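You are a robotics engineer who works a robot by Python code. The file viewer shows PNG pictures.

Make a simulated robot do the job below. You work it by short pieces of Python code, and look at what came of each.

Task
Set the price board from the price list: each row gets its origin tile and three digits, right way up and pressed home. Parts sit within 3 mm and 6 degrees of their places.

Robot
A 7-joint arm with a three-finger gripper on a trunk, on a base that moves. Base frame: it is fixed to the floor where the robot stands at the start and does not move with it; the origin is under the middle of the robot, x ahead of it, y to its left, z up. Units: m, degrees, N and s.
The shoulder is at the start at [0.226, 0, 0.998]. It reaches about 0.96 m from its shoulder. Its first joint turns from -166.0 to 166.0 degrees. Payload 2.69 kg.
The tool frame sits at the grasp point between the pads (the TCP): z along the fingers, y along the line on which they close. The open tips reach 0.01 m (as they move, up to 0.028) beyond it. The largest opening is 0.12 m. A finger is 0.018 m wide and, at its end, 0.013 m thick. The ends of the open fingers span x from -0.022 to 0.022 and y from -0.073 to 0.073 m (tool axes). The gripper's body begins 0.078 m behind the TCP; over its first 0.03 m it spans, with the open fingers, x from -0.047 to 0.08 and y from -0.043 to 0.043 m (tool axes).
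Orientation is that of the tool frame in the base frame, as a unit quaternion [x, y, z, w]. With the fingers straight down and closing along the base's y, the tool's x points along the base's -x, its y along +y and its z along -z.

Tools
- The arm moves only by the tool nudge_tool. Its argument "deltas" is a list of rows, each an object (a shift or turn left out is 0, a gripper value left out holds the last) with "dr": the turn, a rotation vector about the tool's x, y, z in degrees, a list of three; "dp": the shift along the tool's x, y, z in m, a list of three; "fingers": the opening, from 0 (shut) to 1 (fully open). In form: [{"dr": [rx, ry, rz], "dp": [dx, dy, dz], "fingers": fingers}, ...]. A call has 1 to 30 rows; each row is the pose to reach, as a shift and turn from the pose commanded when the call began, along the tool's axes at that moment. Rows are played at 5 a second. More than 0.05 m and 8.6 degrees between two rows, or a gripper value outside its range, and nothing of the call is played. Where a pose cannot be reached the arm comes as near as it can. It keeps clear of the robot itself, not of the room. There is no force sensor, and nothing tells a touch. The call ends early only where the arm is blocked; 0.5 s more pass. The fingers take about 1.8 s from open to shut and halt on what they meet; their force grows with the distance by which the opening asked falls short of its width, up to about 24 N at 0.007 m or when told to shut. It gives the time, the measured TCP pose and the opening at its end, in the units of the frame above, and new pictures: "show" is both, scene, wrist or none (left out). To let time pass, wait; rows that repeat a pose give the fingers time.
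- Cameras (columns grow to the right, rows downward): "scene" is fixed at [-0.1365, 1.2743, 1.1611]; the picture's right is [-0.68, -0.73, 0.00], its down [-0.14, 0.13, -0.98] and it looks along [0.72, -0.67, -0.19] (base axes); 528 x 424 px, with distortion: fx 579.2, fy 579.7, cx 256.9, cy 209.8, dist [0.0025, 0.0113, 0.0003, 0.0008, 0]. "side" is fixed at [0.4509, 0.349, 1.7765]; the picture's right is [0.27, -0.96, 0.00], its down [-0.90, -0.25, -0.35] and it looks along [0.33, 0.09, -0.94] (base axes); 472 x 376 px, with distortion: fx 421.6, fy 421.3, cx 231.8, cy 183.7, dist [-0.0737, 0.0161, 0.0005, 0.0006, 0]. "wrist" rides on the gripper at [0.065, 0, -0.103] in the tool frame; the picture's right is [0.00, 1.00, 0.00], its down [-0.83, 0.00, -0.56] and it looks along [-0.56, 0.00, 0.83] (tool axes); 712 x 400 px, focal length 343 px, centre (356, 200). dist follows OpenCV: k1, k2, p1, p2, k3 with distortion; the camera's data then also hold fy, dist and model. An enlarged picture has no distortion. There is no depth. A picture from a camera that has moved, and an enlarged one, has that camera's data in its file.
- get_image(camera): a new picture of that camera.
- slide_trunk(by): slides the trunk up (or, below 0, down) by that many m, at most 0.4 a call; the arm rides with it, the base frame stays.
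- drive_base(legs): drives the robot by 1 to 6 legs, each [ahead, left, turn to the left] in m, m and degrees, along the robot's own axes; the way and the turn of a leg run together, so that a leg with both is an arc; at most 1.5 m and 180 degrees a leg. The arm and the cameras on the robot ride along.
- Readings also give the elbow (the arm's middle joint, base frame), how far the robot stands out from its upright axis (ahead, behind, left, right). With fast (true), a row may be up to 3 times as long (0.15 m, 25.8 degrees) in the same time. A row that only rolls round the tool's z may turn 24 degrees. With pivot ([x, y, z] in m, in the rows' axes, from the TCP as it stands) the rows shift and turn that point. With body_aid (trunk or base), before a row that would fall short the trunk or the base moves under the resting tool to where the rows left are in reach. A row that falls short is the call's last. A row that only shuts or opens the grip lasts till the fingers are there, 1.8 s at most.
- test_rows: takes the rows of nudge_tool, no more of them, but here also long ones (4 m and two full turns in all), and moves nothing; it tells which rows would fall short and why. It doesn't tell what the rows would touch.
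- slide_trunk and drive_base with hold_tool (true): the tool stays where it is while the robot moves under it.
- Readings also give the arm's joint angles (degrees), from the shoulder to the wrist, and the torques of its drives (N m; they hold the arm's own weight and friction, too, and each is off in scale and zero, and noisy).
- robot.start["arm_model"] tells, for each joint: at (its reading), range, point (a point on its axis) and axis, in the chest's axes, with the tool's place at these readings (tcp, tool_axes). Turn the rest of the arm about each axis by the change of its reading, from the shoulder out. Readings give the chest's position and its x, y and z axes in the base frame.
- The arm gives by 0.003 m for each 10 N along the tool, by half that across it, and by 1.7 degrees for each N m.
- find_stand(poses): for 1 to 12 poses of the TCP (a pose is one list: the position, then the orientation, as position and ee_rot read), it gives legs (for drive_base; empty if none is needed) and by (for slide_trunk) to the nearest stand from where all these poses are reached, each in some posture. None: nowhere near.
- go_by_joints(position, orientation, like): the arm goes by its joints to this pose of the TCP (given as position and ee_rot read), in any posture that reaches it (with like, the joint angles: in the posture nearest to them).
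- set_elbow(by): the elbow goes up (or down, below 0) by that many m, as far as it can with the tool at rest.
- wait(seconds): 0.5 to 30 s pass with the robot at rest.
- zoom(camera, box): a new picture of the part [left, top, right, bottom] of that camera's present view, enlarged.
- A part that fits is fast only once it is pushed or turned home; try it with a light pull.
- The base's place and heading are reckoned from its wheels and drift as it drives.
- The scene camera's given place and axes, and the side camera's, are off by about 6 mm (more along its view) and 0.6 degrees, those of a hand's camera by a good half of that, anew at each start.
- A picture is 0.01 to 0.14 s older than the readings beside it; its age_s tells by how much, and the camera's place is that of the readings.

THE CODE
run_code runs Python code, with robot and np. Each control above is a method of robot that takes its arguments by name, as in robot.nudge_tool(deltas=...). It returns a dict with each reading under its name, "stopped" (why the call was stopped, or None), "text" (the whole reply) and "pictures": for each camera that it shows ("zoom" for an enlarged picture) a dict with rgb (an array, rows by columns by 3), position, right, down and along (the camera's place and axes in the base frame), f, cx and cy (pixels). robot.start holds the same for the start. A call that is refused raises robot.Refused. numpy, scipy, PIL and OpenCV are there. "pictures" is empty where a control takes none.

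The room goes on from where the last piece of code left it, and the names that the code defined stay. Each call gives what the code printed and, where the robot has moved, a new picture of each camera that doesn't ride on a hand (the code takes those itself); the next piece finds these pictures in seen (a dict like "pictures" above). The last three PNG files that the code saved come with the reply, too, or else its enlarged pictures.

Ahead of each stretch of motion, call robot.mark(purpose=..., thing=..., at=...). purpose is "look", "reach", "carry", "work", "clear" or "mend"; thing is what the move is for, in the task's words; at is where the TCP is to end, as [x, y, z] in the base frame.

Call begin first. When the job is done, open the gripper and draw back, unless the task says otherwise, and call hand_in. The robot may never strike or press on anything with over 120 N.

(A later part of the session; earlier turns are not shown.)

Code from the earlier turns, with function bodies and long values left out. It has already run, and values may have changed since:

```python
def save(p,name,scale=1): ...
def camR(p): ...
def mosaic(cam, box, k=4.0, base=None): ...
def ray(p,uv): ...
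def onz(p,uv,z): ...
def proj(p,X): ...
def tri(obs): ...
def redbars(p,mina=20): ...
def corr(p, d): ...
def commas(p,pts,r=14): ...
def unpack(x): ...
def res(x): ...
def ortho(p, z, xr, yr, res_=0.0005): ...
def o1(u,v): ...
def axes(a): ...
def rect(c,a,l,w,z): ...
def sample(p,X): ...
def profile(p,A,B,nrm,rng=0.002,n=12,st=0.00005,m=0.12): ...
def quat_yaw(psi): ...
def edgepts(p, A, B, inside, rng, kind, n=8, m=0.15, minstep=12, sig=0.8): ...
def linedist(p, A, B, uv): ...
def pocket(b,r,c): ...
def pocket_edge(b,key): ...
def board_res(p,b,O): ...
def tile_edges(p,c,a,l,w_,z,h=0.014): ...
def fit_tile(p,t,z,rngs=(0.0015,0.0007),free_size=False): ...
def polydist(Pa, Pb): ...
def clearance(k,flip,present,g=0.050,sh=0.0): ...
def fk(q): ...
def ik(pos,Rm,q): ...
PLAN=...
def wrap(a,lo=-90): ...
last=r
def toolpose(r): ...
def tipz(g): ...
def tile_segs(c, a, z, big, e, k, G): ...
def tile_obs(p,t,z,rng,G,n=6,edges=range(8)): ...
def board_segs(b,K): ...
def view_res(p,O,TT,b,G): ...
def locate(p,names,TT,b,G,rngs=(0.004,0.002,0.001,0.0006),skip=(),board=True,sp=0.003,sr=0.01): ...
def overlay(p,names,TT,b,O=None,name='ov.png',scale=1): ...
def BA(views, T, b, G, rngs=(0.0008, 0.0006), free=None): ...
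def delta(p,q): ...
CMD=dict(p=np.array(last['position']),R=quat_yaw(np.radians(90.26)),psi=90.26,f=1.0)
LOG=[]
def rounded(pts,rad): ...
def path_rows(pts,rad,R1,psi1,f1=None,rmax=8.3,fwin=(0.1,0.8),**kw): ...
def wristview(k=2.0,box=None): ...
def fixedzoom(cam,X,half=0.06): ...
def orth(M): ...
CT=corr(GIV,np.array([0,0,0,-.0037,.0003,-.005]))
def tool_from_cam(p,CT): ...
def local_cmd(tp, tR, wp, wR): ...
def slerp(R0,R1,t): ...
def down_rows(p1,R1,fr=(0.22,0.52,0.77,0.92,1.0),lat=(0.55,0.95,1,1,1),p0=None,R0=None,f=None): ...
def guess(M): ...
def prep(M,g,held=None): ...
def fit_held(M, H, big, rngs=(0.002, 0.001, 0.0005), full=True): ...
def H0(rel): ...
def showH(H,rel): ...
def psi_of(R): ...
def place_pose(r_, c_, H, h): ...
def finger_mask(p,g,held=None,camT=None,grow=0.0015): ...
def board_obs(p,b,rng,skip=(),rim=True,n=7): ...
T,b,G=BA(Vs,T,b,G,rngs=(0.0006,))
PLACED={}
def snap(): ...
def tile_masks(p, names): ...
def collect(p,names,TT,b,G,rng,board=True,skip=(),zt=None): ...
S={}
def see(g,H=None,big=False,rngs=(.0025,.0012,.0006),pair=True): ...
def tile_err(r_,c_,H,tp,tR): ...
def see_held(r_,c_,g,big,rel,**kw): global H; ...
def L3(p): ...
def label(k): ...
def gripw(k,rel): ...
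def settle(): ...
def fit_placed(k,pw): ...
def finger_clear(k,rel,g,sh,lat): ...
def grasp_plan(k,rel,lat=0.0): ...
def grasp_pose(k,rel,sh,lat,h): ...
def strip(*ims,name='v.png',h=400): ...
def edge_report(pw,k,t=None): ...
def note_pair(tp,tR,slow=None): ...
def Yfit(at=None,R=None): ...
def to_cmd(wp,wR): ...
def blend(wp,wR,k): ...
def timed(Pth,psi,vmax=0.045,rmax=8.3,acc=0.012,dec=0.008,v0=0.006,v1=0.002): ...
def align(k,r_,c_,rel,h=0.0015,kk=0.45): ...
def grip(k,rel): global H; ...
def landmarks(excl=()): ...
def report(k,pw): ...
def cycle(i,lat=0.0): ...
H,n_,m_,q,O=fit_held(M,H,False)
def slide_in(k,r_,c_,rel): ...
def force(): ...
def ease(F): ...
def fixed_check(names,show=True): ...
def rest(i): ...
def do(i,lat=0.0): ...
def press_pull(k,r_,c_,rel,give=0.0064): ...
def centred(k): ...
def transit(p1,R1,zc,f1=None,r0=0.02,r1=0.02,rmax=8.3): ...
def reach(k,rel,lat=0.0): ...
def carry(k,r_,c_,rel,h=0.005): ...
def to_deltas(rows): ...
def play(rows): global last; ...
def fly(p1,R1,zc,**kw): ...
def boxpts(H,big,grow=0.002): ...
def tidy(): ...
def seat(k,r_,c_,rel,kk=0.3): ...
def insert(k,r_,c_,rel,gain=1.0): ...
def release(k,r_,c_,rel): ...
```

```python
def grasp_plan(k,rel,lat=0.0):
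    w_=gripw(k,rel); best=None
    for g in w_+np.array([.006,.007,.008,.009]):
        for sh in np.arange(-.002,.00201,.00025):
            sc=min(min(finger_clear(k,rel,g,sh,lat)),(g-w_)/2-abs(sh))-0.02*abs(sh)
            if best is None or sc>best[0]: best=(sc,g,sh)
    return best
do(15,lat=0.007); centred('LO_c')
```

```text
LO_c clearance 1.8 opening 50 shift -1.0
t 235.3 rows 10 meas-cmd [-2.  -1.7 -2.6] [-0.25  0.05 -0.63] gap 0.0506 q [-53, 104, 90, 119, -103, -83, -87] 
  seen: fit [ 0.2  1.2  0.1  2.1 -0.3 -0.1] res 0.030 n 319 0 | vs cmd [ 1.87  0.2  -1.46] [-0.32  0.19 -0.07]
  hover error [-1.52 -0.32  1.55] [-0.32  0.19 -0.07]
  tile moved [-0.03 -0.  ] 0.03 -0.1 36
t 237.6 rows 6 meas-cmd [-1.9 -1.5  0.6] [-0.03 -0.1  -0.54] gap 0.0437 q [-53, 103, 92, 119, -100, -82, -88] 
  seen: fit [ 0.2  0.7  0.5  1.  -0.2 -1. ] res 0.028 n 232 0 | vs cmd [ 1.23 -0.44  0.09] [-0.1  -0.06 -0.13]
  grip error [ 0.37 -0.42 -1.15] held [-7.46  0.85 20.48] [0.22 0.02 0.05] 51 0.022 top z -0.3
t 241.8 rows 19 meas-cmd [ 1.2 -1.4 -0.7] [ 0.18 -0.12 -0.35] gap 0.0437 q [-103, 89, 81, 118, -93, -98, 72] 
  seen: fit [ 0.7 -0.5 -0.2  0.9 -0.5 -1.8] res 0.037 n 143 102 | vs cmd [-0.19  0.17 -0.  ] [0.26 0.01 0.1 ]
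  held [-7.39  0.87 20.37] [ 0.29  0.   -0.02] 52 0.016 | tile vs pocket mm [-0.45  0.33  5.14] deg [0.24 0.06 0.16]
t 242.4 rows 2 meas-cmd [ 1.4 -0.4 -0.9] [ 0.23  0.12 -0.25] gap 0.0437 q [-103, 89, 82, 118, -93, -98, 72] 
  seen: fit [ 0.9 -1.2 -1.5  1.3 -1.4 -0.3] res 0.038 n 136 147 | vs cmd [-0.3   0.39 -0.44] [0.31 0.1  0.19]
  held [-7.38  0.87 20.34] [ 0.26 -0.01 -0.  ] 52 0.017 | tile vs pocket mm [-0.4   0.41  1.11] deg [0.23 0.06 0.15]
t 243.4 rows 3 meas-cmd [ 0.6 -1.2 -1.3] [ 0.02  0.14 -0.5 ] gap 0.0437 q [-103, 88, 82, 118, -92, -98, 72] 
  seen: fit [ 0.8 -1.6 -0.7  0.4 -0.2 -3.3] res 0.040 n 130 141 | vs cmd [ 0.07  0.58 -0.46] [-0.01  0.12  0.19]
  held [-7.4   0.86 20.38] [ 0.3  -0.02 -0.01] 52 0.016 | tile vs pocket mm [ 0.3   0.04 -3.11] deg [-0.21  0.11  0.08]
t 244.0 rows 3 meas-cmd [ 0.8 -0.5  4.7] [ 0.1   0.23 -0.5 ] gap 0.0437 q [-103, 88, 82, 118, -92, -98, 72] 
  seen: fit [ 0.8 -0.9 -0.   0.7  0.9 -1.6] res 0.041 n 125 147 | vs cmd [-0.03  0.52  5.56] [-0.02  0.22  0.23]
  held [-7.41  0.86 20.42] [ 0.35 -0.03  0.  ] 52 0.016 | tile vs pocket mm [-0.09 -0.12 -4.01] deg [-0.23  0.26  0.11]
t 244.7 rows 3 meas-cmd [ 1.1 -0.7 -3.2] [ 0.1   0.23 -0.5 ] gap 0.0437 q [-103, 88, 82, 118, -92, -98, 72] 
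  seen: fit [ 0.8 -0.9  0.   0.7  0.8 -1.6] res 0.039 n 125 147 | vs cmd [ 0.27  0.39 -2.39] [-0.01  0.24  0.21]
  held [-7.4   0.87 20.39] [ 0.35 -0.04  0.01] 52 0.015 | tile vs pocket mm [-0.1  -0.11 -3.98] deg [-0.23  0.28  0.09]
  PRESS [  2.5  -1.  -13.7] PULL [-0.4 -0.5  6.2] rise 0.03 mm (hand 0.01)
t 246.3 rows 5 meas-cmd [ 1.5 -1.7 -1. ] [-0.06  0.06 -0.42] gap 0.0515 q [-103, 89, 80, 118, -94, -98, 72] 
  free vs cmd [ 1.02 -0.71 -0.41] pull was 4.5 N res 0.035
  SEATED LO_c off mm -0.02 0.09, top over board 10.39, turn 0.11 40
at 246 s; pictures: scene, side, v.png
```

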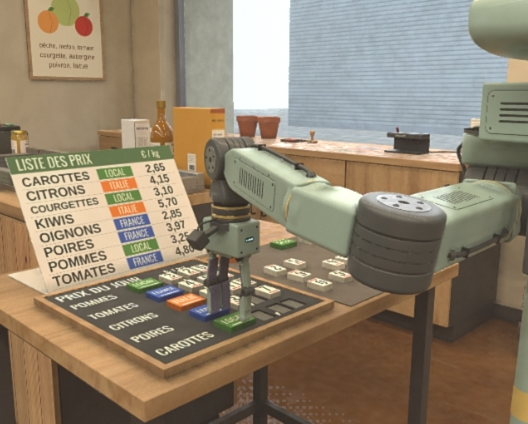

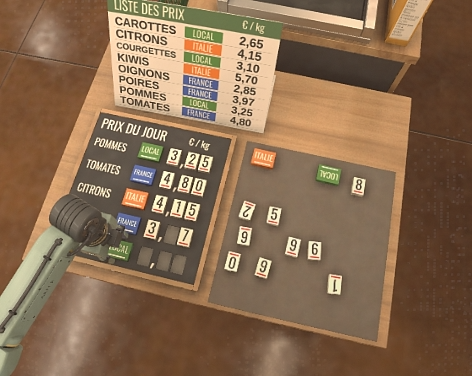

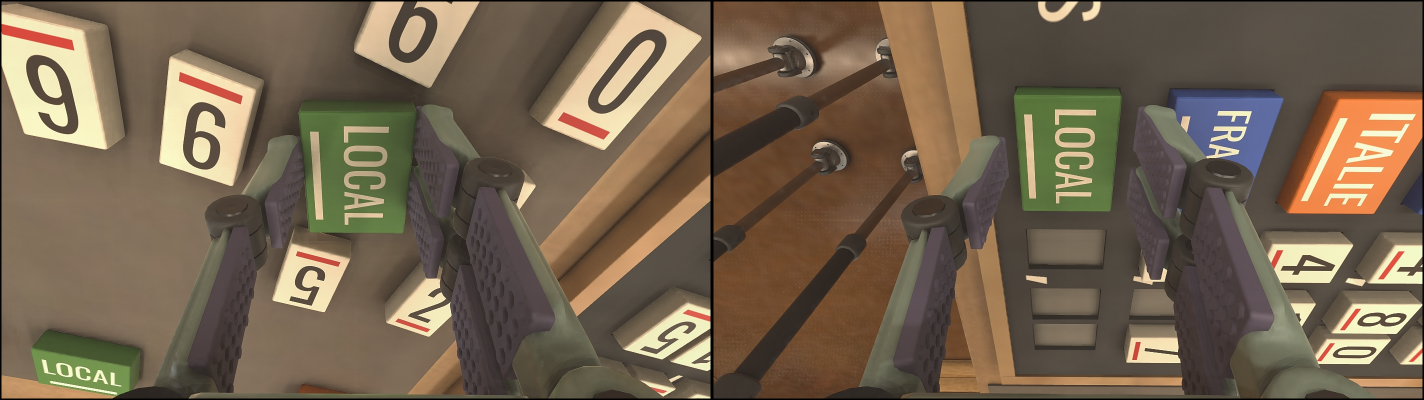

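```python
def press_pull(k,r_,c_,rel,give=0.0062):
    big=T[k]['w']>.04; g=gripw(k,rel); e=S['e']; u,v=axes(b[2])
    p_,R_,pts,axs=fk(np.radians(last['joint angles'])); S['J']=np.cross(axs,p_-pts)[1:3,2]; F0=force()
    d=np.r_[-0.8*(u*(e[0]+.05)+v*(e[1]+.05))/1000,-(e[2]+3.9)/1000-give]+ease(F0)*0.7; p1=CMD['p']+d
    robot.mark(purpose='work',thing=label(k),at=L3(p1))
    play(down_rows(p1,CMD['R'],fr=(0.45,0.85,1),lat=(1,1,1))); settle(); F1=force()
    see_held(r_,c_,g,big,rel,pair=False); z1=S['e'][2]; t1=S['tp'].copy()
    assert z1<-3.2,'not on the floor'
    up=float(np.clip((3.2-F1[2])/2300,give-0.001,give+0.0018))
    play(down_rows(CMD['p']+[0,0,up]+ease(F1)*0.7,CMD['R'],fr=(0.55,0.88,1),lat=(1,1,1))); settle(); F2=force()
    if F2[2]<1.5:
        play([(CMD['p']+[0,0,min(0.0012,(3.0-F2[2])/2200)]+ease(F2)*0.7,CMD['R'],CMD['f'])]); settle(); F2=force()
    S['tqpull']=np.array(last['joint torques']); S['pull']=max(F2[2],0)/2100; S['F2']=F2
    see_held(r_,c_,g,big,rel,pair=False); z2=S['e'][2]
    print('  PRESS',np.round(F1,1),'PULL',np.round(F2,1),'rise %.2f mm (hand %.2f)'%(z2-z1,(S['tp'][2]-t1[2])*1000))
    assert z2-z1<0.3,'came loose'
tidy(); k,r_,c_,rel=PLAN[16]
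reach(k,rel,0.0035); grip(k,rel); assert H[0][0]<-0.0022
carry(k,r_,c_,rel); seat(k,r_,c_,rel); release(k,r_,c_,rel); report('7_a',S['pwrel']); strip(S['Mgrip'],S['Mrel']); centred(k)
```

```text
9_a clearance 4.5 opening 53 shift 0.0
t 249.6 rows 15 meas-cmd [-1.2 -3.1 -1.9] [ 0.   -0.01 -0.59] gap 0.053 q [-44, 96, 86, 115, -97, -91, 18] 
  seen: fit [-0.3 -0.8 -1.7  1.6  1.1 -1.1] res 0.023 n 161 0 | vs cmd [ 0.06 -0.75 -0.85] [ 0.04  0.   -0.06]
  hover error [-0.73  0.49  1.05] [ 0.04  0.   -0.06]
  tile moved [0.   0.14] 0.02 0.13 40
t 251.8 rows 6 meas-cmd [-2.6 -2.3 -2. ] [ 0.03 -0.01 -0.62] gap 0.0439 q [-44, 95, 88, 116, -95, -90, 18] 
  seen: fit [-0.9 -0.9 -0.7 -0.4  0.4  0.7] res 0.024 n 104 0 | vs cmd [-0.3  -0.06 -0.96] [ 0.04 -0.03 -0.11]
  grip error [ 0.43 -0.2   0.5 ] held [-3.69  0.89 18.48] [ 0.12 -0.05 -0.06] 52 0.021 top z 0.02
t 254.7 rows 13 meas-cmd [ 0.1 -0.7  0.4] [-0.13  0.19 -0.56] gap 0.0439 q [-86, 91, 83, 119, -94, -96, 54] 
  seen: fit [ 0.3 -1.5 -0.3 -0.6 -1.1 -2. ] res 0.033 n 278 78 | vs cmd [-0.1   1.07 -0.19] [-0.17  0.17 -0.13]
  held [-3.63  0.9  18.38] [ 0.2  -0.08 -0.01] 52 0.018 | tile vs pocket mm [-0.35  0.71  5.04] deg [-0.2   0.26 -0.18]
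t 255.3 rows 2 meas-cmd [ 0.3 -2.1 -1.4] [-0.05 -0.   -0.65] gap 0.0439 q [-86, 91, 83, 120, -93, -95, 53] 
  seen: fit [ 1.1 -1.4 -1.3 -0.8  0.2  1.5] res 0.032 n 260 79 | vs cmd [ 0.38  0.33 -0.54] [ 0.11 -0.06 -0.21]
  held [-3.64  0.9  18.42] [ 0.25 -0.11  0.03] 52 0.015 | tile vs pocket mm [ 0.35 -0.2   1.05] deg [ 0.13 -0.07 -0.21]
t 256.3 rows 3 meas-cmd [ 0.9 -0.7 -1.8] [ 0.01 -0.03 -0.76] gap 0.0439 q [-86, 90, 84, 120, -93, -95, 53] 
  seen: fit [ 0.7 -2.  -0.8 -0.1  0.4 -1. ] res 0.037 n 255 78 | vs cmd [ 0.66  0.22 -0.35] [ 0.19 -0.08 -0.29]
  held [-3.7   0.89 18.53] [ 0.29 -0.13  0.03] 52 0.014 | tile vs pocket mm [ 0.29 -0.11 -3.06] deg [ 0.13 -0.02 -0.18]
t 256.9 rows 3 meas-cmd [ 1.  -1.5  5.7] [-0.07  0.05 -0.76] gap 0.0439 q [-86, 92, 84, 120, -94, -94, 54] 
  seen: fit [ 0.1 -0.7 -1.7 -0.9  0.8 -0.8] res 0.033 n 251 79 | vs cmd [0.6  0.33 5.84] [ 0.03  0.04 -0.17]
  held [-3.69  0.89 18.52] [ 0.31 -0.15  0.06] 52 0.014 | tile vs pocket mm [-0.07 -0.   -3.9 ] deg [-0.04  0.13 -0.11]
t 257.7 rows 3 meas-cmd [ 1.  -1.5 -2.3] [-0.07  0.04 -0.59] gap 0.0439 q [-86, 92, 84, 120, -94, -94, 54] 
  seen: fit [ 0.  -0.7 -1.7 -1.   0.8 -0.8] res 0.033 n 252 79 | vs cmd [ 0.66  0.39 -2.17] [-0.05  0.04 -0.19]
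  held [-3.71  0.91 18.52] [ 0.34 -0.17  0.01] 52 0.012 | tile vs pocket mm [-0.07 -0.03 -3.9 ] deg [-0.15  0.16 -0.07]
  PRESS [  0.6   0.1 -15.7] PULL [-3.   1.3  6.5] rise -0.01 mm (hand -0.01)
t 259.3 rows 5 meas-cmd [ 0.5 -2.3 -1.2] [ 0.09  0.05 -0.59] gap 0.051 q [-86, 92, 82, 120, -96, -96, 53] 
  free vs cmd [-0.75 -0.41 -0.96] pull was 5.2 N res 0.037
  SEATED 9_a off mm -0.03 0.03, top over board 10.09, turn -0.16 40
  SEATED 7_a off mm -0.05 -0.10, top over board 10.13, turn -0.11 40
at 259 s; pictures: scene, side, v.png
```

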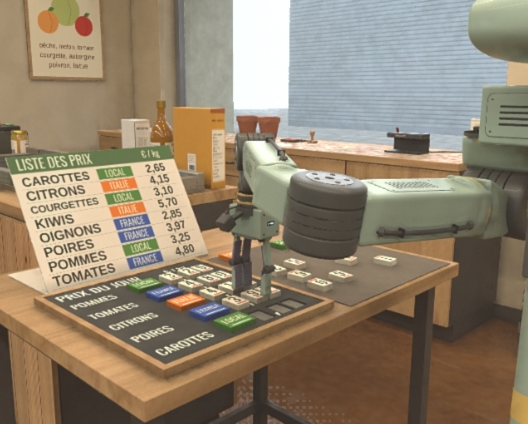

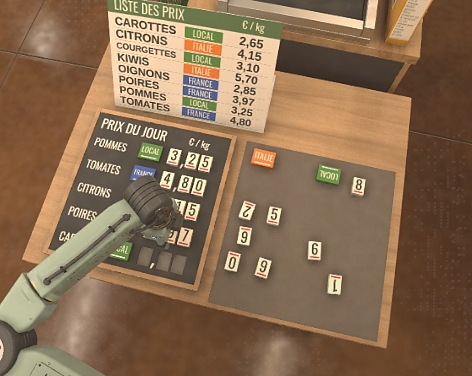

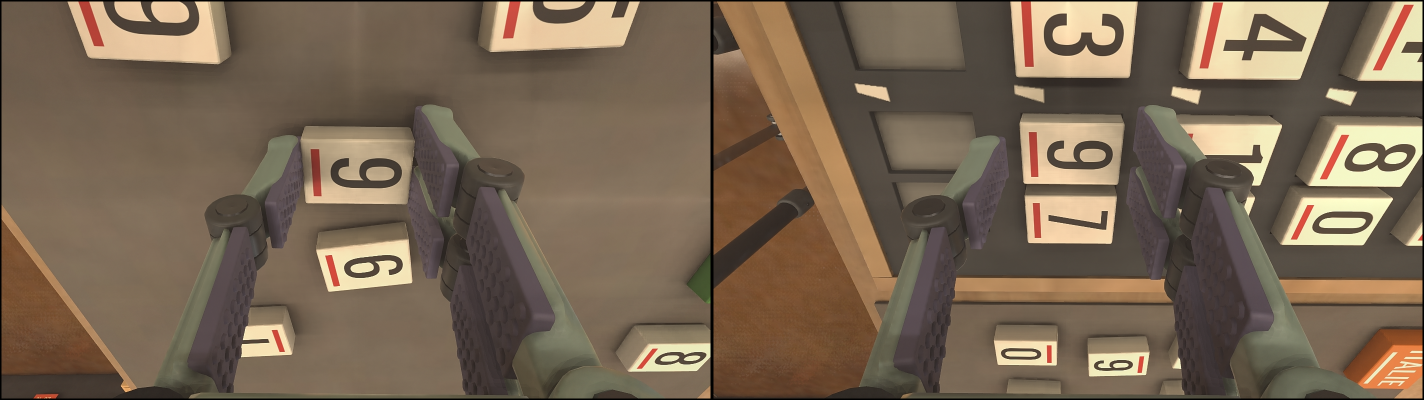

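```python
def press_pull(k,r_,c_,rel,give=0.0058):
    big=T[k]['w']>.04; g=gripw(k,rel); e=S['e']; u,v=axes(b[2])
    p_,R_,pts,axs=fk(np.radians(last['joint angles'])); S['J']=np.cross(axs,p_-pts)[1:3,2]; F0=force()
    d=np.r_[-0.8*(u*(e[0]+.05)+v*(e[1]+.05))/1000,-(e[2]+3.9)/1000-give]+ease(F0)*0.7; p1=CMD['p']+d
    robot.mark(purpose='work',thing=label(k),at=L3(p1))
    play(down_rows(p1,CMD['R'],fr=(0.45,0.85,1),lat=(1,1,1))); settle(); F1=force()
    see_held(r_,c_,g,big,rel,pair=False); z1=S['e'][2]; t1=S['tp'].copy()
    assert z1<-3.2,'not on the floor'
    up=float(np.clip((3.4-F1[2])/2650,give-0.001,give+0.0016))
    play(down_rows(CMD['p']+[0,0,up]+ease(F1)*0.7,CMD['R'],fr=(0.55,0.88,1),lat=(1,1,1))); settle(); F2=force()
    if F2[2]<1.5:
        play([(CMD['p']+[0,0,min(0.0012,(3.2-F2[2])/2500)]+ease(F2)*0.7,CMD['R'],CMD['f'])]); settle(); F2=force()
    S['tqpull']=np.array(last['joint torques']); S['pull']=max(F2[2],0)/2500; S['F2']=F2
    see_held(r_,c_,g,big,rel,pair=False); z2=S['e'][2]
    print('  PRESS',np.round(F1,1),'PULL',np.round(F2,1),'rise %.2f mm (hand %.2f)'%(z2-z1,(S['tp'][2]-t1[2])*1000))
    assert z2-z1<0.3,'came loose'
tidy(); do(17); centred('6_a')
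```

```text
6_a clearance 4.5 opening 53 shift 0.0
t 262.4 rows 14 meas-cmd [-2.7 -3.8 -0.4] [-0.06 -0.1  -0.69] gap 0.0532 q [-35, 97, 87, 111, -98, -90, 4] 
  seen: fit [-0.2  0.5 -0.8 -0.1 -0.3  0.1] res 0.019 n 73 0 | vs cmd [-0.06 -0.4  -0.01] [-0.11 -0.05 -0.04]
  hover error [-0.4   0.32 -0.03] [-0.11 -0.05 -0.04]
  tile moved [-0.01  0.03] 0.03 0.11 40
t 264.6 rows 6 meas-cmd [-3.7 -2.4 -0.5] [-0.13 -0.13 -0.71] gap 0.0439 q [-35, 96, 89, 111, -96, -88, 4] 
  seen: fit [-0.5 -1.  -0.3  0.   0.5  0.2] res 0.015 n 34 0 | vs cmd [-0.32 -0.11  0.28] [-0.12 -0.13 -0.07]
  grip error [ 0.21 -0.11 -0.31] held [-0.1   0.87 19.53] [ 0.11 -0.02 -0.2 ] 52 0.013 top z -0.22
t 267.9 rows 14 meas-cmd [-0.2 -0.6 -0.5] [-0.18 -0.07 -0.19] gap 0.0439 q [-95, 90, 81, 131, -96, -97, 51] 
  seen: fit [ 1.1 -0.9  0.4 -0.1 -0.8  0.3] res 0.034 n 153 64 | vs cmd [0.25 0.43 0.01] [-0.23  0.04  0.31]
  held [-0.14  0.86 19.66] [ 0.26 -0.03 -0.17] 52 0.012 | tile vs pocket mm [-0.18  0.01  5.16] deg [-0.24  0.19  0.28]
t 268.5 rows 2 meas-cmd [-0.1 -1.2 -0.6] [-0.1  -0.07 -0.53] gap 0.0439 q [-95, 90, 81, 131, -96, -96, 51] 
  seen: fit [ 0.  -0.8  0.4  1.6  0.4 -0.7] res 0.033 n 144 71 | vs cmd [ 0.31  0.44 -0.58] [-0.13 -0.    0.04]
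  held [-0.14  0.86 19.66] [ 0.33 -0.05 -0.13] 52 0.012 | tile vs pocket mm [-0.    0.09  1.08] deg [-0.07  0.06 -0.08]
t 269.2 rows 2 meas-cmd [ 0.1 -0.9 -1.7] [-0.14 -0.04 -0.57] gap 0.0439 q [-95, 90, 82, 131, -95, -96, 51] 
  seen: fit [ 0.4 -1.5 -0.1  1.  -1.  -0.5] res 0.032 n 136 70 | vs cmd [-0.04  0.04 -0.84] [-0.14  0.04 -0.  ]
  held [-0.14  0.86 19.65] [ 0.38 -0.05 -0.11] 52 0.010 | tile vs pocket mm [-0.42 -0.39 -3.36] deg [-0.06  0.12 -0.11]
t 269.8 rows 3 meas-cmd [ 0.3 -2.1  5.2] [-0.22  0.04 -0.57] gap 0.0439 q [-95, 89, 82, 131, -95, -96, 52] 
  seen: fit [ 0.2 -1.7 -1.6  0.5  0.5 -1.4] res 0.037 n 134 71 | vs cmd [-0.03 -0.01  4.73] [-0.2   0.15  0.01]
  held [-0.13  0.88 19.62] [ 0.39 -0.06 -0.08] 52 0.010 | tile vs pocket mm [-0.11 -0.18 -4.11] deg [-0.12  0.25 -0.13]
t 270.5 rows 3 meas-cmd [ 0.2 -2.  -1.3] [-0.3   0.12 -0.73] gap 0.0439 q [-95, 89, 82, 131, -95, -96, 51] 
  seen: fit [ 0.1 -1.7 -1.6  0.5  0.6 -1.3] res 0.033 n 134 73 | vs cmd [-0.04  0.04 -1.79] [-0.17  0.18  0.03]
  held [-0.03  0.89 19.49] [ 0.38 -0.05 -0.  ] 52 0.008 | tile vs pocket mm [-0.1  -0.07 -3.96] deg [-0.08  0.27 -0.18]
  PRESS [ -0.4   0.6 -13.9] PULL [-0.7 -0.5  5. ] rise 0.15 mm (hand 0.02)
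t 272.2 rows 5 meas-cmd [ 0.3 -2.1 -2. ] [-0.22  0.2  -0.73] gap 0.0514 q [-95, 90, 80, 131, -97, -98, 51] 
  free vs cmd [ 0.22 -0.59 -0.57] pull was 3.4 N res 0.034
  SEATED 6_a off mm -0.01 0.04, top over board 10.15, turn -0.07 40
at 272 s; pictures: scene, side, v.png
```

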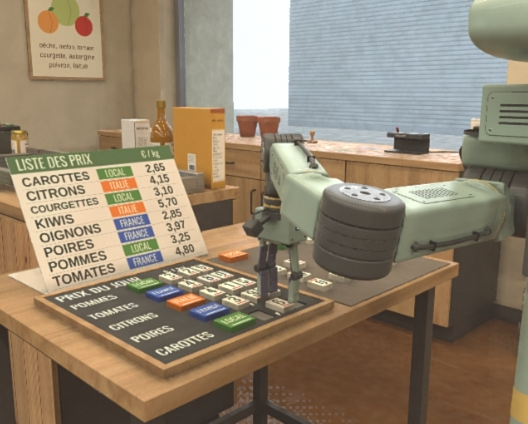

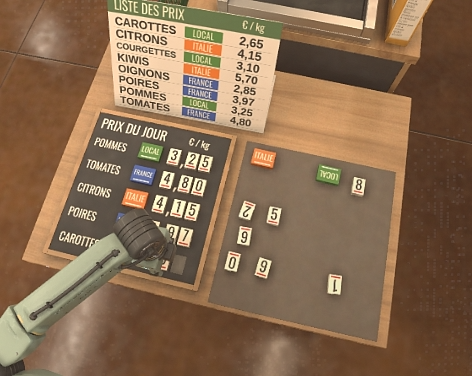

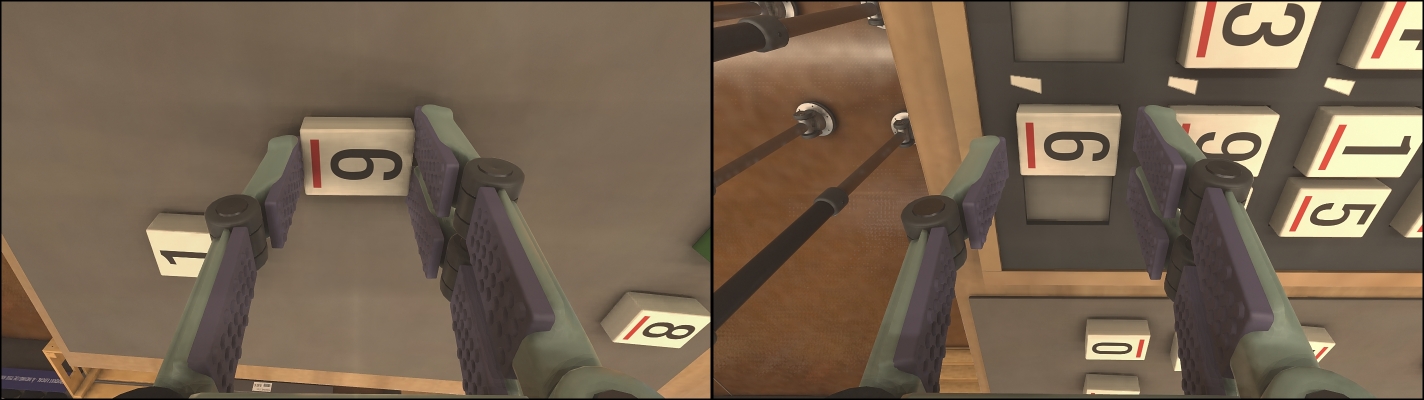

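```python
tidy(); k,r_,c_,rel=PLAN[18]
reach(k,rel,-0.0035); grip(k,rel); assert H[0][0]>0.0022
carry(k,r_,c_,rel); seat(k,r_,c_,rel); release(k,r_,c_,rel); report('6_a',S['pwrel']); strip(S['Mgrip'],S['Mrel']); centred(k)
```

```text
5_a clearance 4.5 opening 53 shift 0.0
t 274.9 rows 12 meas-cmd [-3.2 -1.4 -2.1] [-0.16  0.14 -0.28] gap 0.0532 q [-46, 95, 86, 104, -96, -93, 28] 
  seen: fit [ 0.   0.  -0.1  0.6  1.3 -0.7] res 0.021 n 84 0 | vs cmd [-1.1  -0.2  -1.39] [-0.1   0.18  0.17]
  hover error [-0.14 -0.81  1.48] [-0.1   0.18  0.18]
  tile moved [-0. -0.] -0.01 -0.02 40
t 277.1 rows 6 meas-cmd [-3.2 -1.7 -0.7] [-0.22  0.25 -0.66] gap 0.0441 q [-46, 94, 87, 104, -94, -92, 29] 
  seen: fit [-0.1 -0.6 -1.4  0.4  1.4 -0.5] res 0.023 n 35 0 | vs cmd [-1.01  0.4  -0.45] [-0.25  0.22 -0.2 ]
  grip error [ 0.56 -0.17 -0.41] held [ 3.02  0.88 19.52] [ 0.02 -0.02 -0.25] 52 0.020 top z -0.12
t 279.9 rows 12 meas-cmd [-0.6 -1.7 -1.6] [ 0.15 -0.15 -0.39] gap 0.0441 q [-91, 90, 81, 134, -96, -96, 44] 
  seen: fit [-0.1 -1.2 -0.8  0.8  1.2  1.1] res 0.031 n 186 0 | vs cmd [-0.08 -0.47 -0.44] [ 0.16 -0.16  0.06]
  held [ 3.12  0.91 19.32] [ 0.   -0.02 -0.15] 52 0.012 | tile vs pocket mm [-0.35 -0.55  5.09] deg [ 0.15 -0.19 -0.04]
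t 280.6 rows 2 meas-cmd [ 0.3 -1.2  0.5] [ 0.11 -0.14 -0.46] gap 0.0441 q [-91, 90, 82, 134, -96, -96, 44] 
  seen: fit [-0.  -0.8 -0.8  0.8 -1.1 -0.1] res 0.030 n 180 0 | vs cmd [0.57 0.22 0.15] [ 0.14 -0.2   0.02]
  held [ 3.11  0.9  19.35] [-0.   -0.04 -0.21] 52 0.015 | tile vs pocket mm [0.47 0.22 2.  ] deg [ 0.07 -0.16  0.06]
t 281.4 rows 3 meas-cmd [ 0.1 -1.4 -0.1] [-0.1   0.18 -0.43] gap 0.0441 q [-91, 90, 82, 134, -95, -96, 44] 
  seen: fit [ 0.1 -0.7 -0.6 -0.7 -1.  -0.3] res 0.032 n 161 0 | vs cmd [0.38 0.08 0.54] [-0.16  0.09  0.08]
  held [ 3.08  0.9  19.4 ] [-0.01 -0.05 -0.2 ] 52 0.013 | tile vs pocket mm [-0.33 -0.32 -2.67] deg [-0.26  0.21  0.07]
t 282.1 rows 3 meas-cmd [ 0.3 -1.   6.9] [-0.09 -0.14 -0.43] gap 0.0441 q [-91, 89, 82, 134, -95, -96, 44] 
  seen: fit [-0.2 -0.9 -0.6 -0.4  0.8 -0.5] res 0.028 n 156 0 | vs cmd [0.32 0.19 6.43] [-0.05 -0.08  0.1 ]
  held [ 2.98  0.88 19.56] [-0.02 -0.05 -0.16] 52 0.010 | tile vs pocket mm [-0.04 -0.04 -3.95] deg [-0.16  0.03  0.06]
t 282.8 rows 3 meas-cmd [ 0.4 -0.9 -0.4] [-0.1   0.02 -0.43] gap 0.0441 q [-91, 89, 82, 134, -95, -96, 44] 
t 283.1 rows 1 meas-cmd [ 0.2 -0.9 -1.1] [-0.1   0.02 -0.43] gap 0.0441 q [-91, 89, 82, 134, -95, -96, 44] 
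  seen: fit [-0.2 -0.9 -0.6 -0.4  1.3  0. ] res 0.029 n 158 0 | vs cmd [ 0.23  0.23 -1.64] [-0.12 -0.    0.11]
  held [ 2.9   0.86 19.68] [-0.03 -0.04 -0.13] 52 0.012 | tile vs pocket mm [-0.06 -0.11 -4.04] deg [-0.23  0.1   0.04]
  PRESS [  0.2   0.1 -17.9] PULL [-1.2 -0.4  4.7] rise -0.09 mm (hand 0.03)
t 284.8 rows 5 meas-cmd [ 0.2 -0.2 -1.9] [-0.09 -0.14 -0.43] gap 0.0511 q [-91, 90, 80, 133, -97, -97, 44] 
  free vs cmd [-0.13  1.21 -0.89] pull was 4.0 N res 0.038
  SEATED 5_a off mm -0.05 0.10, top over board 10.16, turn -0.00 40
  SEATED 6_a off mm -0.01 0.08, top over board 10.09, turn -0.26 34
at 285 s; pictures: scene, side, v.png
```

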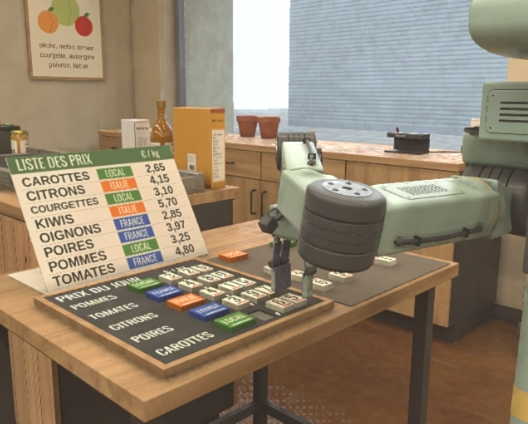

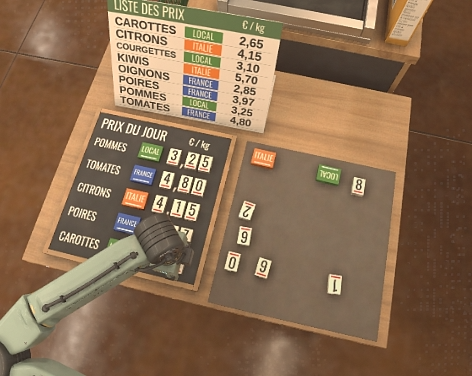

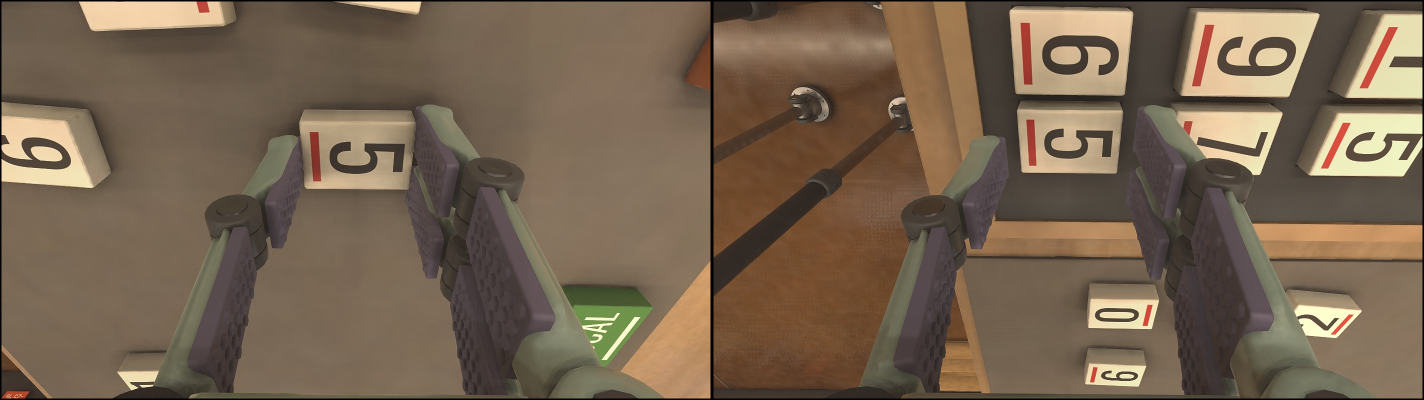

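```python
tidy(); k,r_,c_,rel=PLAN[19]
reach(k,rel); _=fixed_check(PLACED,show=False); grip(k,rel)
wp,wR=place_pose(r_,c_,H,0.006); p1,R1=to_cmd(wp,wR); rows=transit(p1,R1,CMD['p'][2]+0.048,r0=0.025,r1=0.02,rmax=8.45)
print(len(rows),[round(psi_of(x[1])) for x in rows]); print(np.round([x[0] for x in rows],3)[[0,1,2,3,-5,-4,-3,-2,-1]])
if len(rows)<=30: print(robot.test_rows(deltas=to_deltas(rows))['text'])
strip(S['Mgrip'])
```

```text
2_b clearance 3.2 opening 51 shift 0.3
t 287.2 rows 11 meas-cmd [-2.5 -2.2 -1.3] [-0.16 -0.01 -0.56] gap 0.0511 q [-56, 93, 85, 106, -94, -94, 44] 
  seen: fit [-0.4  0.1 -0.8  1.7 -0.1 -0. ] res 0.023 n 152 0 | vs cmd [-0.5   0.48 -0.95] [-0.07 -0.02  0.07]
  hover error [ 0.33 -0.12  0.88] [-0.07 -0.02  0.07]
  tile moved [0.01 0.03] -0.06 -0.12 40
  fixed cams LO_b (0, 0) off -0.42 -0.28 top 10.44 turn -0.11 [28, 28]
  fixed cams 3_b (0, 1) off -0.45 -0.29 top 10.42 turn -0.07 [28, 28]
  fixed cams 5_b (0, 3) off -0.41 -0.21 top 10.37 turn 0.51 [28, 13]
  fixed cams 2_a (0, 2) off -0.47 -0.31 top 10.41 turn -0.25 [28, 28]
  fixed cams FR_a (1, 0) off -0.45 -0.24 top 10.45 turn -0.01 [28, 28]
  fixed cams 4_b (1, 1) off -0.34 -0.03 top 10.38 turn 0.81 [28, 13]
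  fixed cams 8_b (1, 2) off -0.85 0.28 top 10.59 turn -0.29 [28, 0]
  fixed cams 0_a (1, 3) off 0.07 -0.87 top 10.14 turn -0.06 [28, 4]
  fixed cams IT_b (2, 0) off -0.39 0.04 top 10.44 turn 0.04 [28, 1]
  fixed cams 4_a (2, 1) off -1.88 1.31 top 11.11 turn -0.01 [28, 1]
  fixed cams 1_a (2, 2) off -0.18 -0.24 top 10.28 turn 0.09 [28, 0]
  fixed cams 5_c (2, 3) off -0.55 -0.26 top 10.41 turn -0.14 [28, 28]
  fixed cams FR_b (3, 0) off 0.92 -0.98 top 9.76 turn 0.09 [28, 1]
  fixed cams 3_a (3, 1) off -0.46 -0.15 top 10.42 turn 0.10 [28, 28]
  fixed cams 7_a (3, 3) off -0.53 -0.18 top 10.40 turn -0.14 [28, 28]
  fixed cams LO_c (4, 0) off -0.45 -0.00 top 10.46 turn -0.06 [28, 14]
  fixed cams 9_a (3, 2) off -0.50 -0.17 top 10.41 turn -0.32 [28, 28]
  fixed cams 6_a (4, 2) off -0.48 -0.11 top 10.39 turn -0.24 [28, 28]
  fixed cams 5_a (4, 3) off -0.51 -0.12 top 10.39 turn -0.02 [28, 28]
t 289.4 rows 6 meas-cmd [-2.2 -1.2 -0.3] [-0.13 -0.1  -0.52] gap 0.0442 q [-56, 92, 86, 106, -93, -93, 44] 
  seen: fit [-0.7 -1.3 -0.3 -0.7  0.6 -1.2] res 0.024 n 102 0 | vs cmd [-0.5   0.74 -0.17] [-0.11 -0.07  0.15]
  grip error [ 0.4  -0.08 -0.48] held [-0.34  0.87 19.41] [ 0.01  0.05 -0.07] 52 0.014 top z 0.08
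28 [-4, -2, 4, 13, 21, 29, 38, 46, 54, 63, 71, 79, 88, 96, 104, 113, 121, 129, 138, 146, 155, 163, 170, 176, 181, 183, 183, 183]
[[0.749 0.406 0.81 ]
 [0.747 0.408 0.831]
 [0.741 0.416 0.84 ]
 [0.733 0.425 0.844]
 [0.578 0.605 0.839]
 [0.573 0.61  0.835]
 [0.571 0.613 0.827]
 [0.571 0.613 0.819]
 [0.571 0.613 0.815]]
every row is in reach
at 289 s; pictures: scene, side, v.png
```

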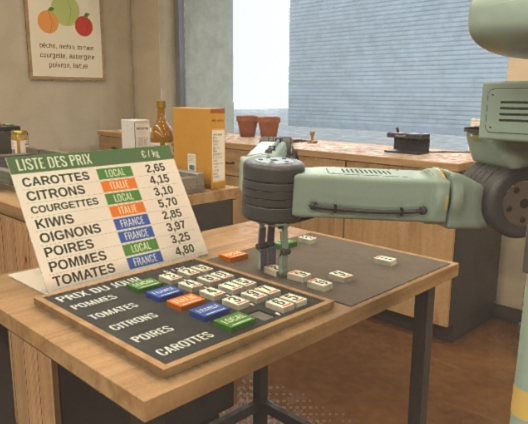

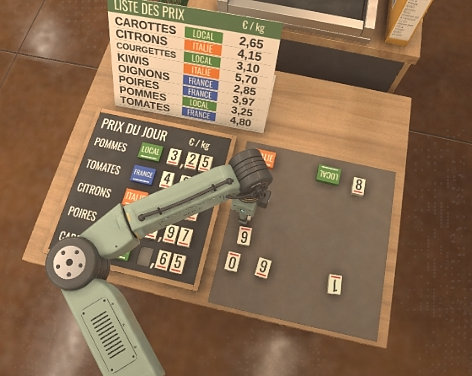

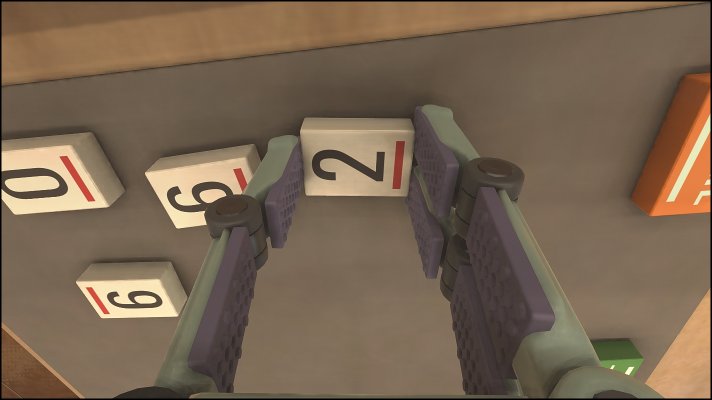

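```python
carry(k,r_,c_,rel,h=0.006); seat(k,r_,c_,rel,kk=0.45); release(k,r_,c_,rel); strip(S['Mrel']); centred(k)
```

```text
t 295.3 rows 28 meas-cmd [ 1.2 -0.7 -1. ] [-0.2  -0.19 -0.72] gap 0.0442 q [-100, 104, 89, 126, -102, -83, -118] 
  seen: fit [ 0.5  0.1  1.1 -3.3  2.  -2.1] res 0.041 n 83 6 | vs cmd [-1.31  1.08 -1.42] [-0.02 -0.01 -0.05]
  held [-0.33  0.86 19.29] [ 0.04  0.07 -0.05] 52 0.008 | tile vs pocket mm [-2.11  1.31  4.76] deg [-0.04 -0.05 -0.06]
t 296.0 rows 2 meas-cmd [ 1.  -0.9 -1.2] [-0.32 -0.15 -0.75] gap 0.0442 q [-100, 103, 89, 126, -101, -83, -118] 
  seen: fit [-1.4  0.6  0.6  1.2  0.2 -0.4] res 0.024 n 232 0 | vs cmd [ 1.94  1.21 -0.78] [-0.28 -0.11 -0.17]
  held [-0.33  0.86 19.3 ] [ 0.06  0.09 -0.06] 52 0.009 | tile vs pocket mm [2.54 0.37 1.58] deg [-0.31 -0.11 -0.15]
t 296.5 rows 2 meas-cmd [ 0.8  0.7 -0.5] [-0.22  0.08 -0.37] gap 0.0442 q [-100, 104, 89, 126, -101, -83, -119] 
  seen: fit [-2.4  0.9  1.2  2.2  0.7 -1.8] res 0.024 n 232 0 | vs cmd [ 2.04  0.93 -0.15] [-0.15  0.08  0.21]
  held [-0.32  0.85 19.25] [ 0.06  0.11 -0.05] 52 0.008 | tile vs pocket mm [ 0.2  -0.19  1.64] deg [0.04 0.16 0.33]
t 297.2 rows 2 meas-cmd [ 1.6 -0.7 -0.9] [-0.12  0.25 -0.2 ] gap 0.0442 q [-100, 103, 90, 127, -101, -83, -119] 
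  seen: fit [-1.7 -0.1 -0.3  1.   1.3 -1.5] res 0.024 n 221 0 | vs cmd [ 2.08  0.82 -0.04] [-0.16  0.23  0.4 ]
  held [-0.35  0.86 19.3 ] [ 0.06  0.12 -0.04] 52 0.007 | tile vs pocket mm [-0.04 -0.07 -2.94] deg [0.   0.23 0.34]
t 297.8 rows 3 meas-cmd [ 0.2 -1.3  5.3] [-0.2  0.  -0.2] gap 0.0442 q [-100, 103, 90, 127, -100, -83, -119] 
  seen: fit [-2.   1.  -0.3  0.5  0.6  0.6] res 0.025 n 222 0 | vs cmd [2.02 0.72 5.92] [-0.14 -0.04  0.32]
  held [-0.38  0.87 19.33] [ 0.05  0.14 -0.01] 52 0.008 | tile vs pocket mm [ 0.03 -0.06 -3.77] deg [-0.02 -0.02  0.24]
t 298.6 rows 3 meas-cmd [ 0.4 -1.3 -2.1] [-0.2  0.  -0.2] gap 0.0442 q [-100, 103, 90, 127, -100, -83, -119] 
  seen: fit [-2.   1.  -0.4  0.4  0.2  0.1] res 0.027 n 222 0 | vs cmd [ 2.25  0.79 -1.46] [-0.09  0.01  0.38]
  held [-0.4   0.86 19.34] [0.02 0.18 0.05] 52 0.008 | tile vs pocket mm [ 0.02 -0.04 -3.76] deg [-0.    0.04  0.24]
  PRESS [  1.9   1.  -17.2] PULL [ 1.7 -1.9  3.2] rise 0.00 mm (hand 0.02)
t 300.3 rows 5 meas-cmd [-0.2 -0.2 -0.8] [-0.11 -0.08 -0.69] gap 0.0511 q [-100, 104, 87, 127, -102, -84, -118] 
  free vs cmd [ 2.18 -0.66 -0.41] pull was 4.4 N res 0.022
  SEATED 2_b off mm 0.00 0.03, top over board 10.07, turn 0.32 40
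at 300 s; pictures: scene, side, v.png
```

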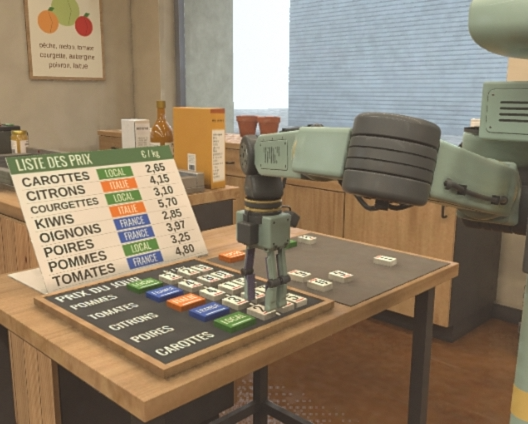

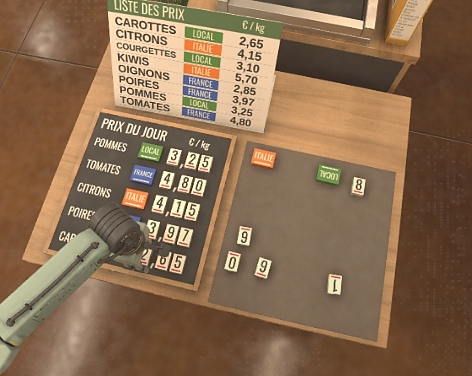

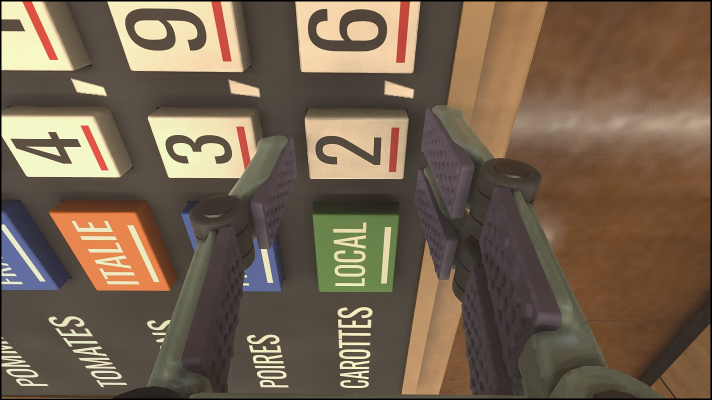

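```python
p0=CMD['p'].copy(); p1=np.array([0.49,0.69,0.99])
rows=path_rows([p0,p0+[0,0,.07],p1],[(0.04,0.06)],CMD['R'],CMD['psi'],f1=1.0,fwin=(0.05,1.0),vmax=0.035)
tr=robot.test_rows(deltas=to_deltas(rows)); print(tr['text']); assert 'would fall short' not in tr['text']
robot.mark(purpose='clear',thing='price board',at=L3(p1))
play(rows); settle()
ps=fixed_check(sorted(PLACED,key=lambda k:PLACED[k]))
z=robot.zoom(camera='side',box=[20,0,400,300])['pictures']['zoom']
Mend=mosaic('side',[20,0,400,330],3.0,base=robot.start['pictures']['side']); save(Mend,'end.png')
```

```text
every row is in reach
t 302.6 rows 10 meas-cmd [ 1.7 -0.5 -1.5] [-0.44 -0.08 -0.85] gap 0.1177 q [-116, 110, 66, 116, -119, -102, -99] 
  fixed cams LO_b (0, 0) off -0.42 -0.29 top 10.44 turn -0.11 [28, 28]
  fixed cams 3_b (0, 1) off -0.45 -0.30 top 10.42 turn -0.08 [28, 28]
  fixed cams 2_a (0, 2) off -0.47 -0.31 top 10.40 turn -0.26 [28, 28]
  fixed cams 5_b (0, 3) off -0.51 -0.37 top 10.41 turn 0.05 [28, 28]
  fixed cams FR_a (1, 0) off -0.45 -0.24 top 10.46 turn -0.02 [28, 28]
  fixed cams 4_b (1, 1) off -0.45 -0.24 top 10.41 turn 0.22 [28, 28]
  fixed cams 8_b (1, 2) off -0.48 -0.26 top 10.41 turn -0.23 [28, 28]
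  fixed cams 0_a (1, 3) off -0.51 -0.32 top 10.40 turn -0.03 [28, 28]
  fixed cams IT_b (2, 0) off -0.40 -0.20 top 10.43 turn 0.04 [28, 28]
  fixed cams 4_a (2, 1) off -0.50 -0.21 top 10.43 turn 0.00 [28, 28]
  fixed cams 1_a (2, 2) off -0.53 -0.21 top 10.42 turn 0.00 [28, 28]
  fixed cams 5_c (2, 3) off -0.55 -0.24 top 10.41 turn -0.14 [28, 28]
  fixed cams FR_b (3, 0) off -0.47 -0.14 top 10.47 turn 0.09 [28, 28]
  fixed cams 3_a (3, 1) off -0.46 -0.15 top 10.42 turn 0.09 [28, 28]
  fixed cams 9_a (3, 2) off -0.50 -0.17 top 10.41 turn -0.32 [28, 28]
  fixed cams 7_a (3, 3) off -0.53 -0.18 top 10.41 turn -0.13 [28, 28]
  fixed cams LO_c (4, 0) off -0.47 -0.07 top 10.47 turn 0.01 [28, 28]
  fixed cams 2_b (4, 1) off -0.46 -0.08 top 10.41 turn 0.31 [28, 28]
  fixed cams 6_a (4, 2) off -0.48 -0.11 top 10.39 turn -0.24 [28, 28]
  fixed cams 5_a (4, 3) off -0.51 -0.12 top 10.39 turn -0.03 [28, 28]
at 303 s; pictures: scene, side, fs.png, end.png
```

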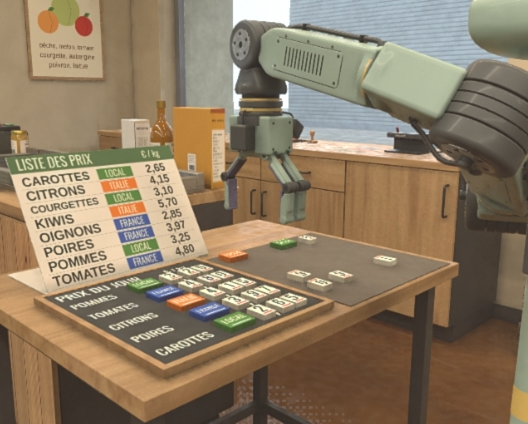

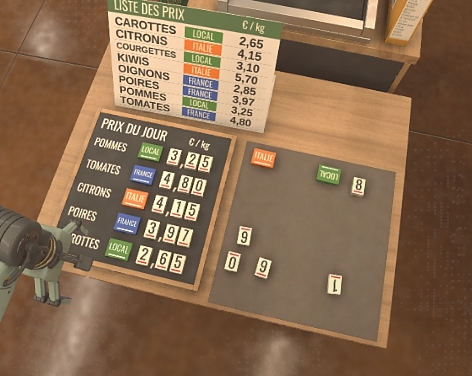

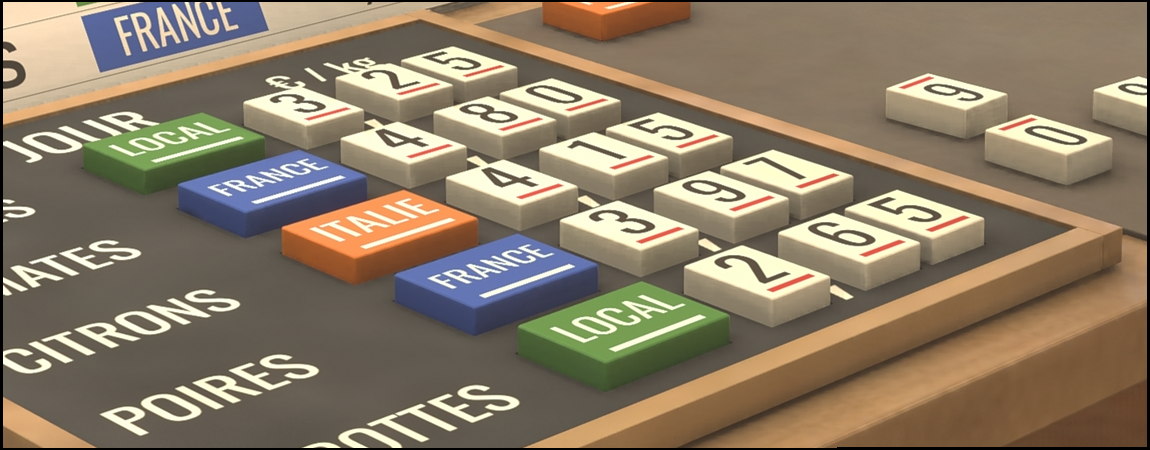

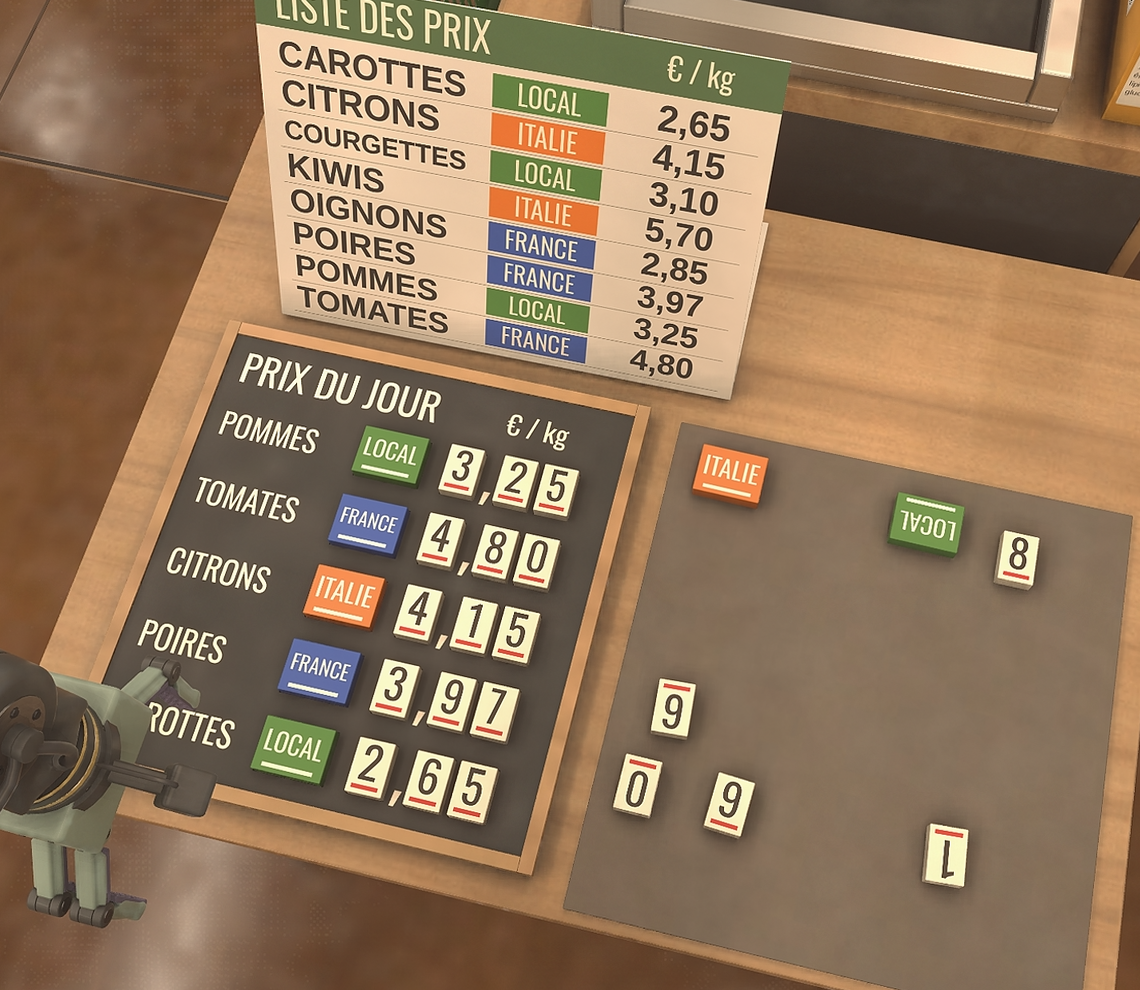

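```python
byt={L_['r']['t']:L_['r'] for L_ in LOG}; keep=last
for tfree,ts in (((71.5,72.7,75.8),(72.7,73.4,74.2)),((37.4,38.2,38.7,42.5),(40.4,41.2)),((66.0,70.2),(67.7,68.5)),((25.7,26.5,30.2),(28.1,28.9)),((12.7,13.3,17.4),(15.2,16.1))):
    S['tqfree']=np.mean([byt[t_]['joint torques'] for t_ in tfree],0)
    for t_ in ts:
        last=byt[t_]; print(t_,np.round(force(),1),end=' | ')
    print()
last=keep
```

```text
72.7 [0.1 0.  0. ] | 73.4 [ -1.7  -1.8 -13.4] | 74.2 [-2.5 -1.8  0.9] | 
40.4 [  0.7  -0.2 -14. ] | 41.2 [-2.5 -1.7  1.9] | 
67.7 [  2.5   1.1 -14.3] | 68.5 [1.4 1.9 2.2] | 
28.1 [ 2.2 -0.8 -9.7] | 28.9 [-0.2 -0.1  4.9] | 
15.2 [  0.2  -0.2 -11.6] | 16.1 [-0.6 -0.2  4.5] |
at 303 s; pictures: none, as the robot has not moved
```

Request:
hand_in()

```text
Handed in.
```

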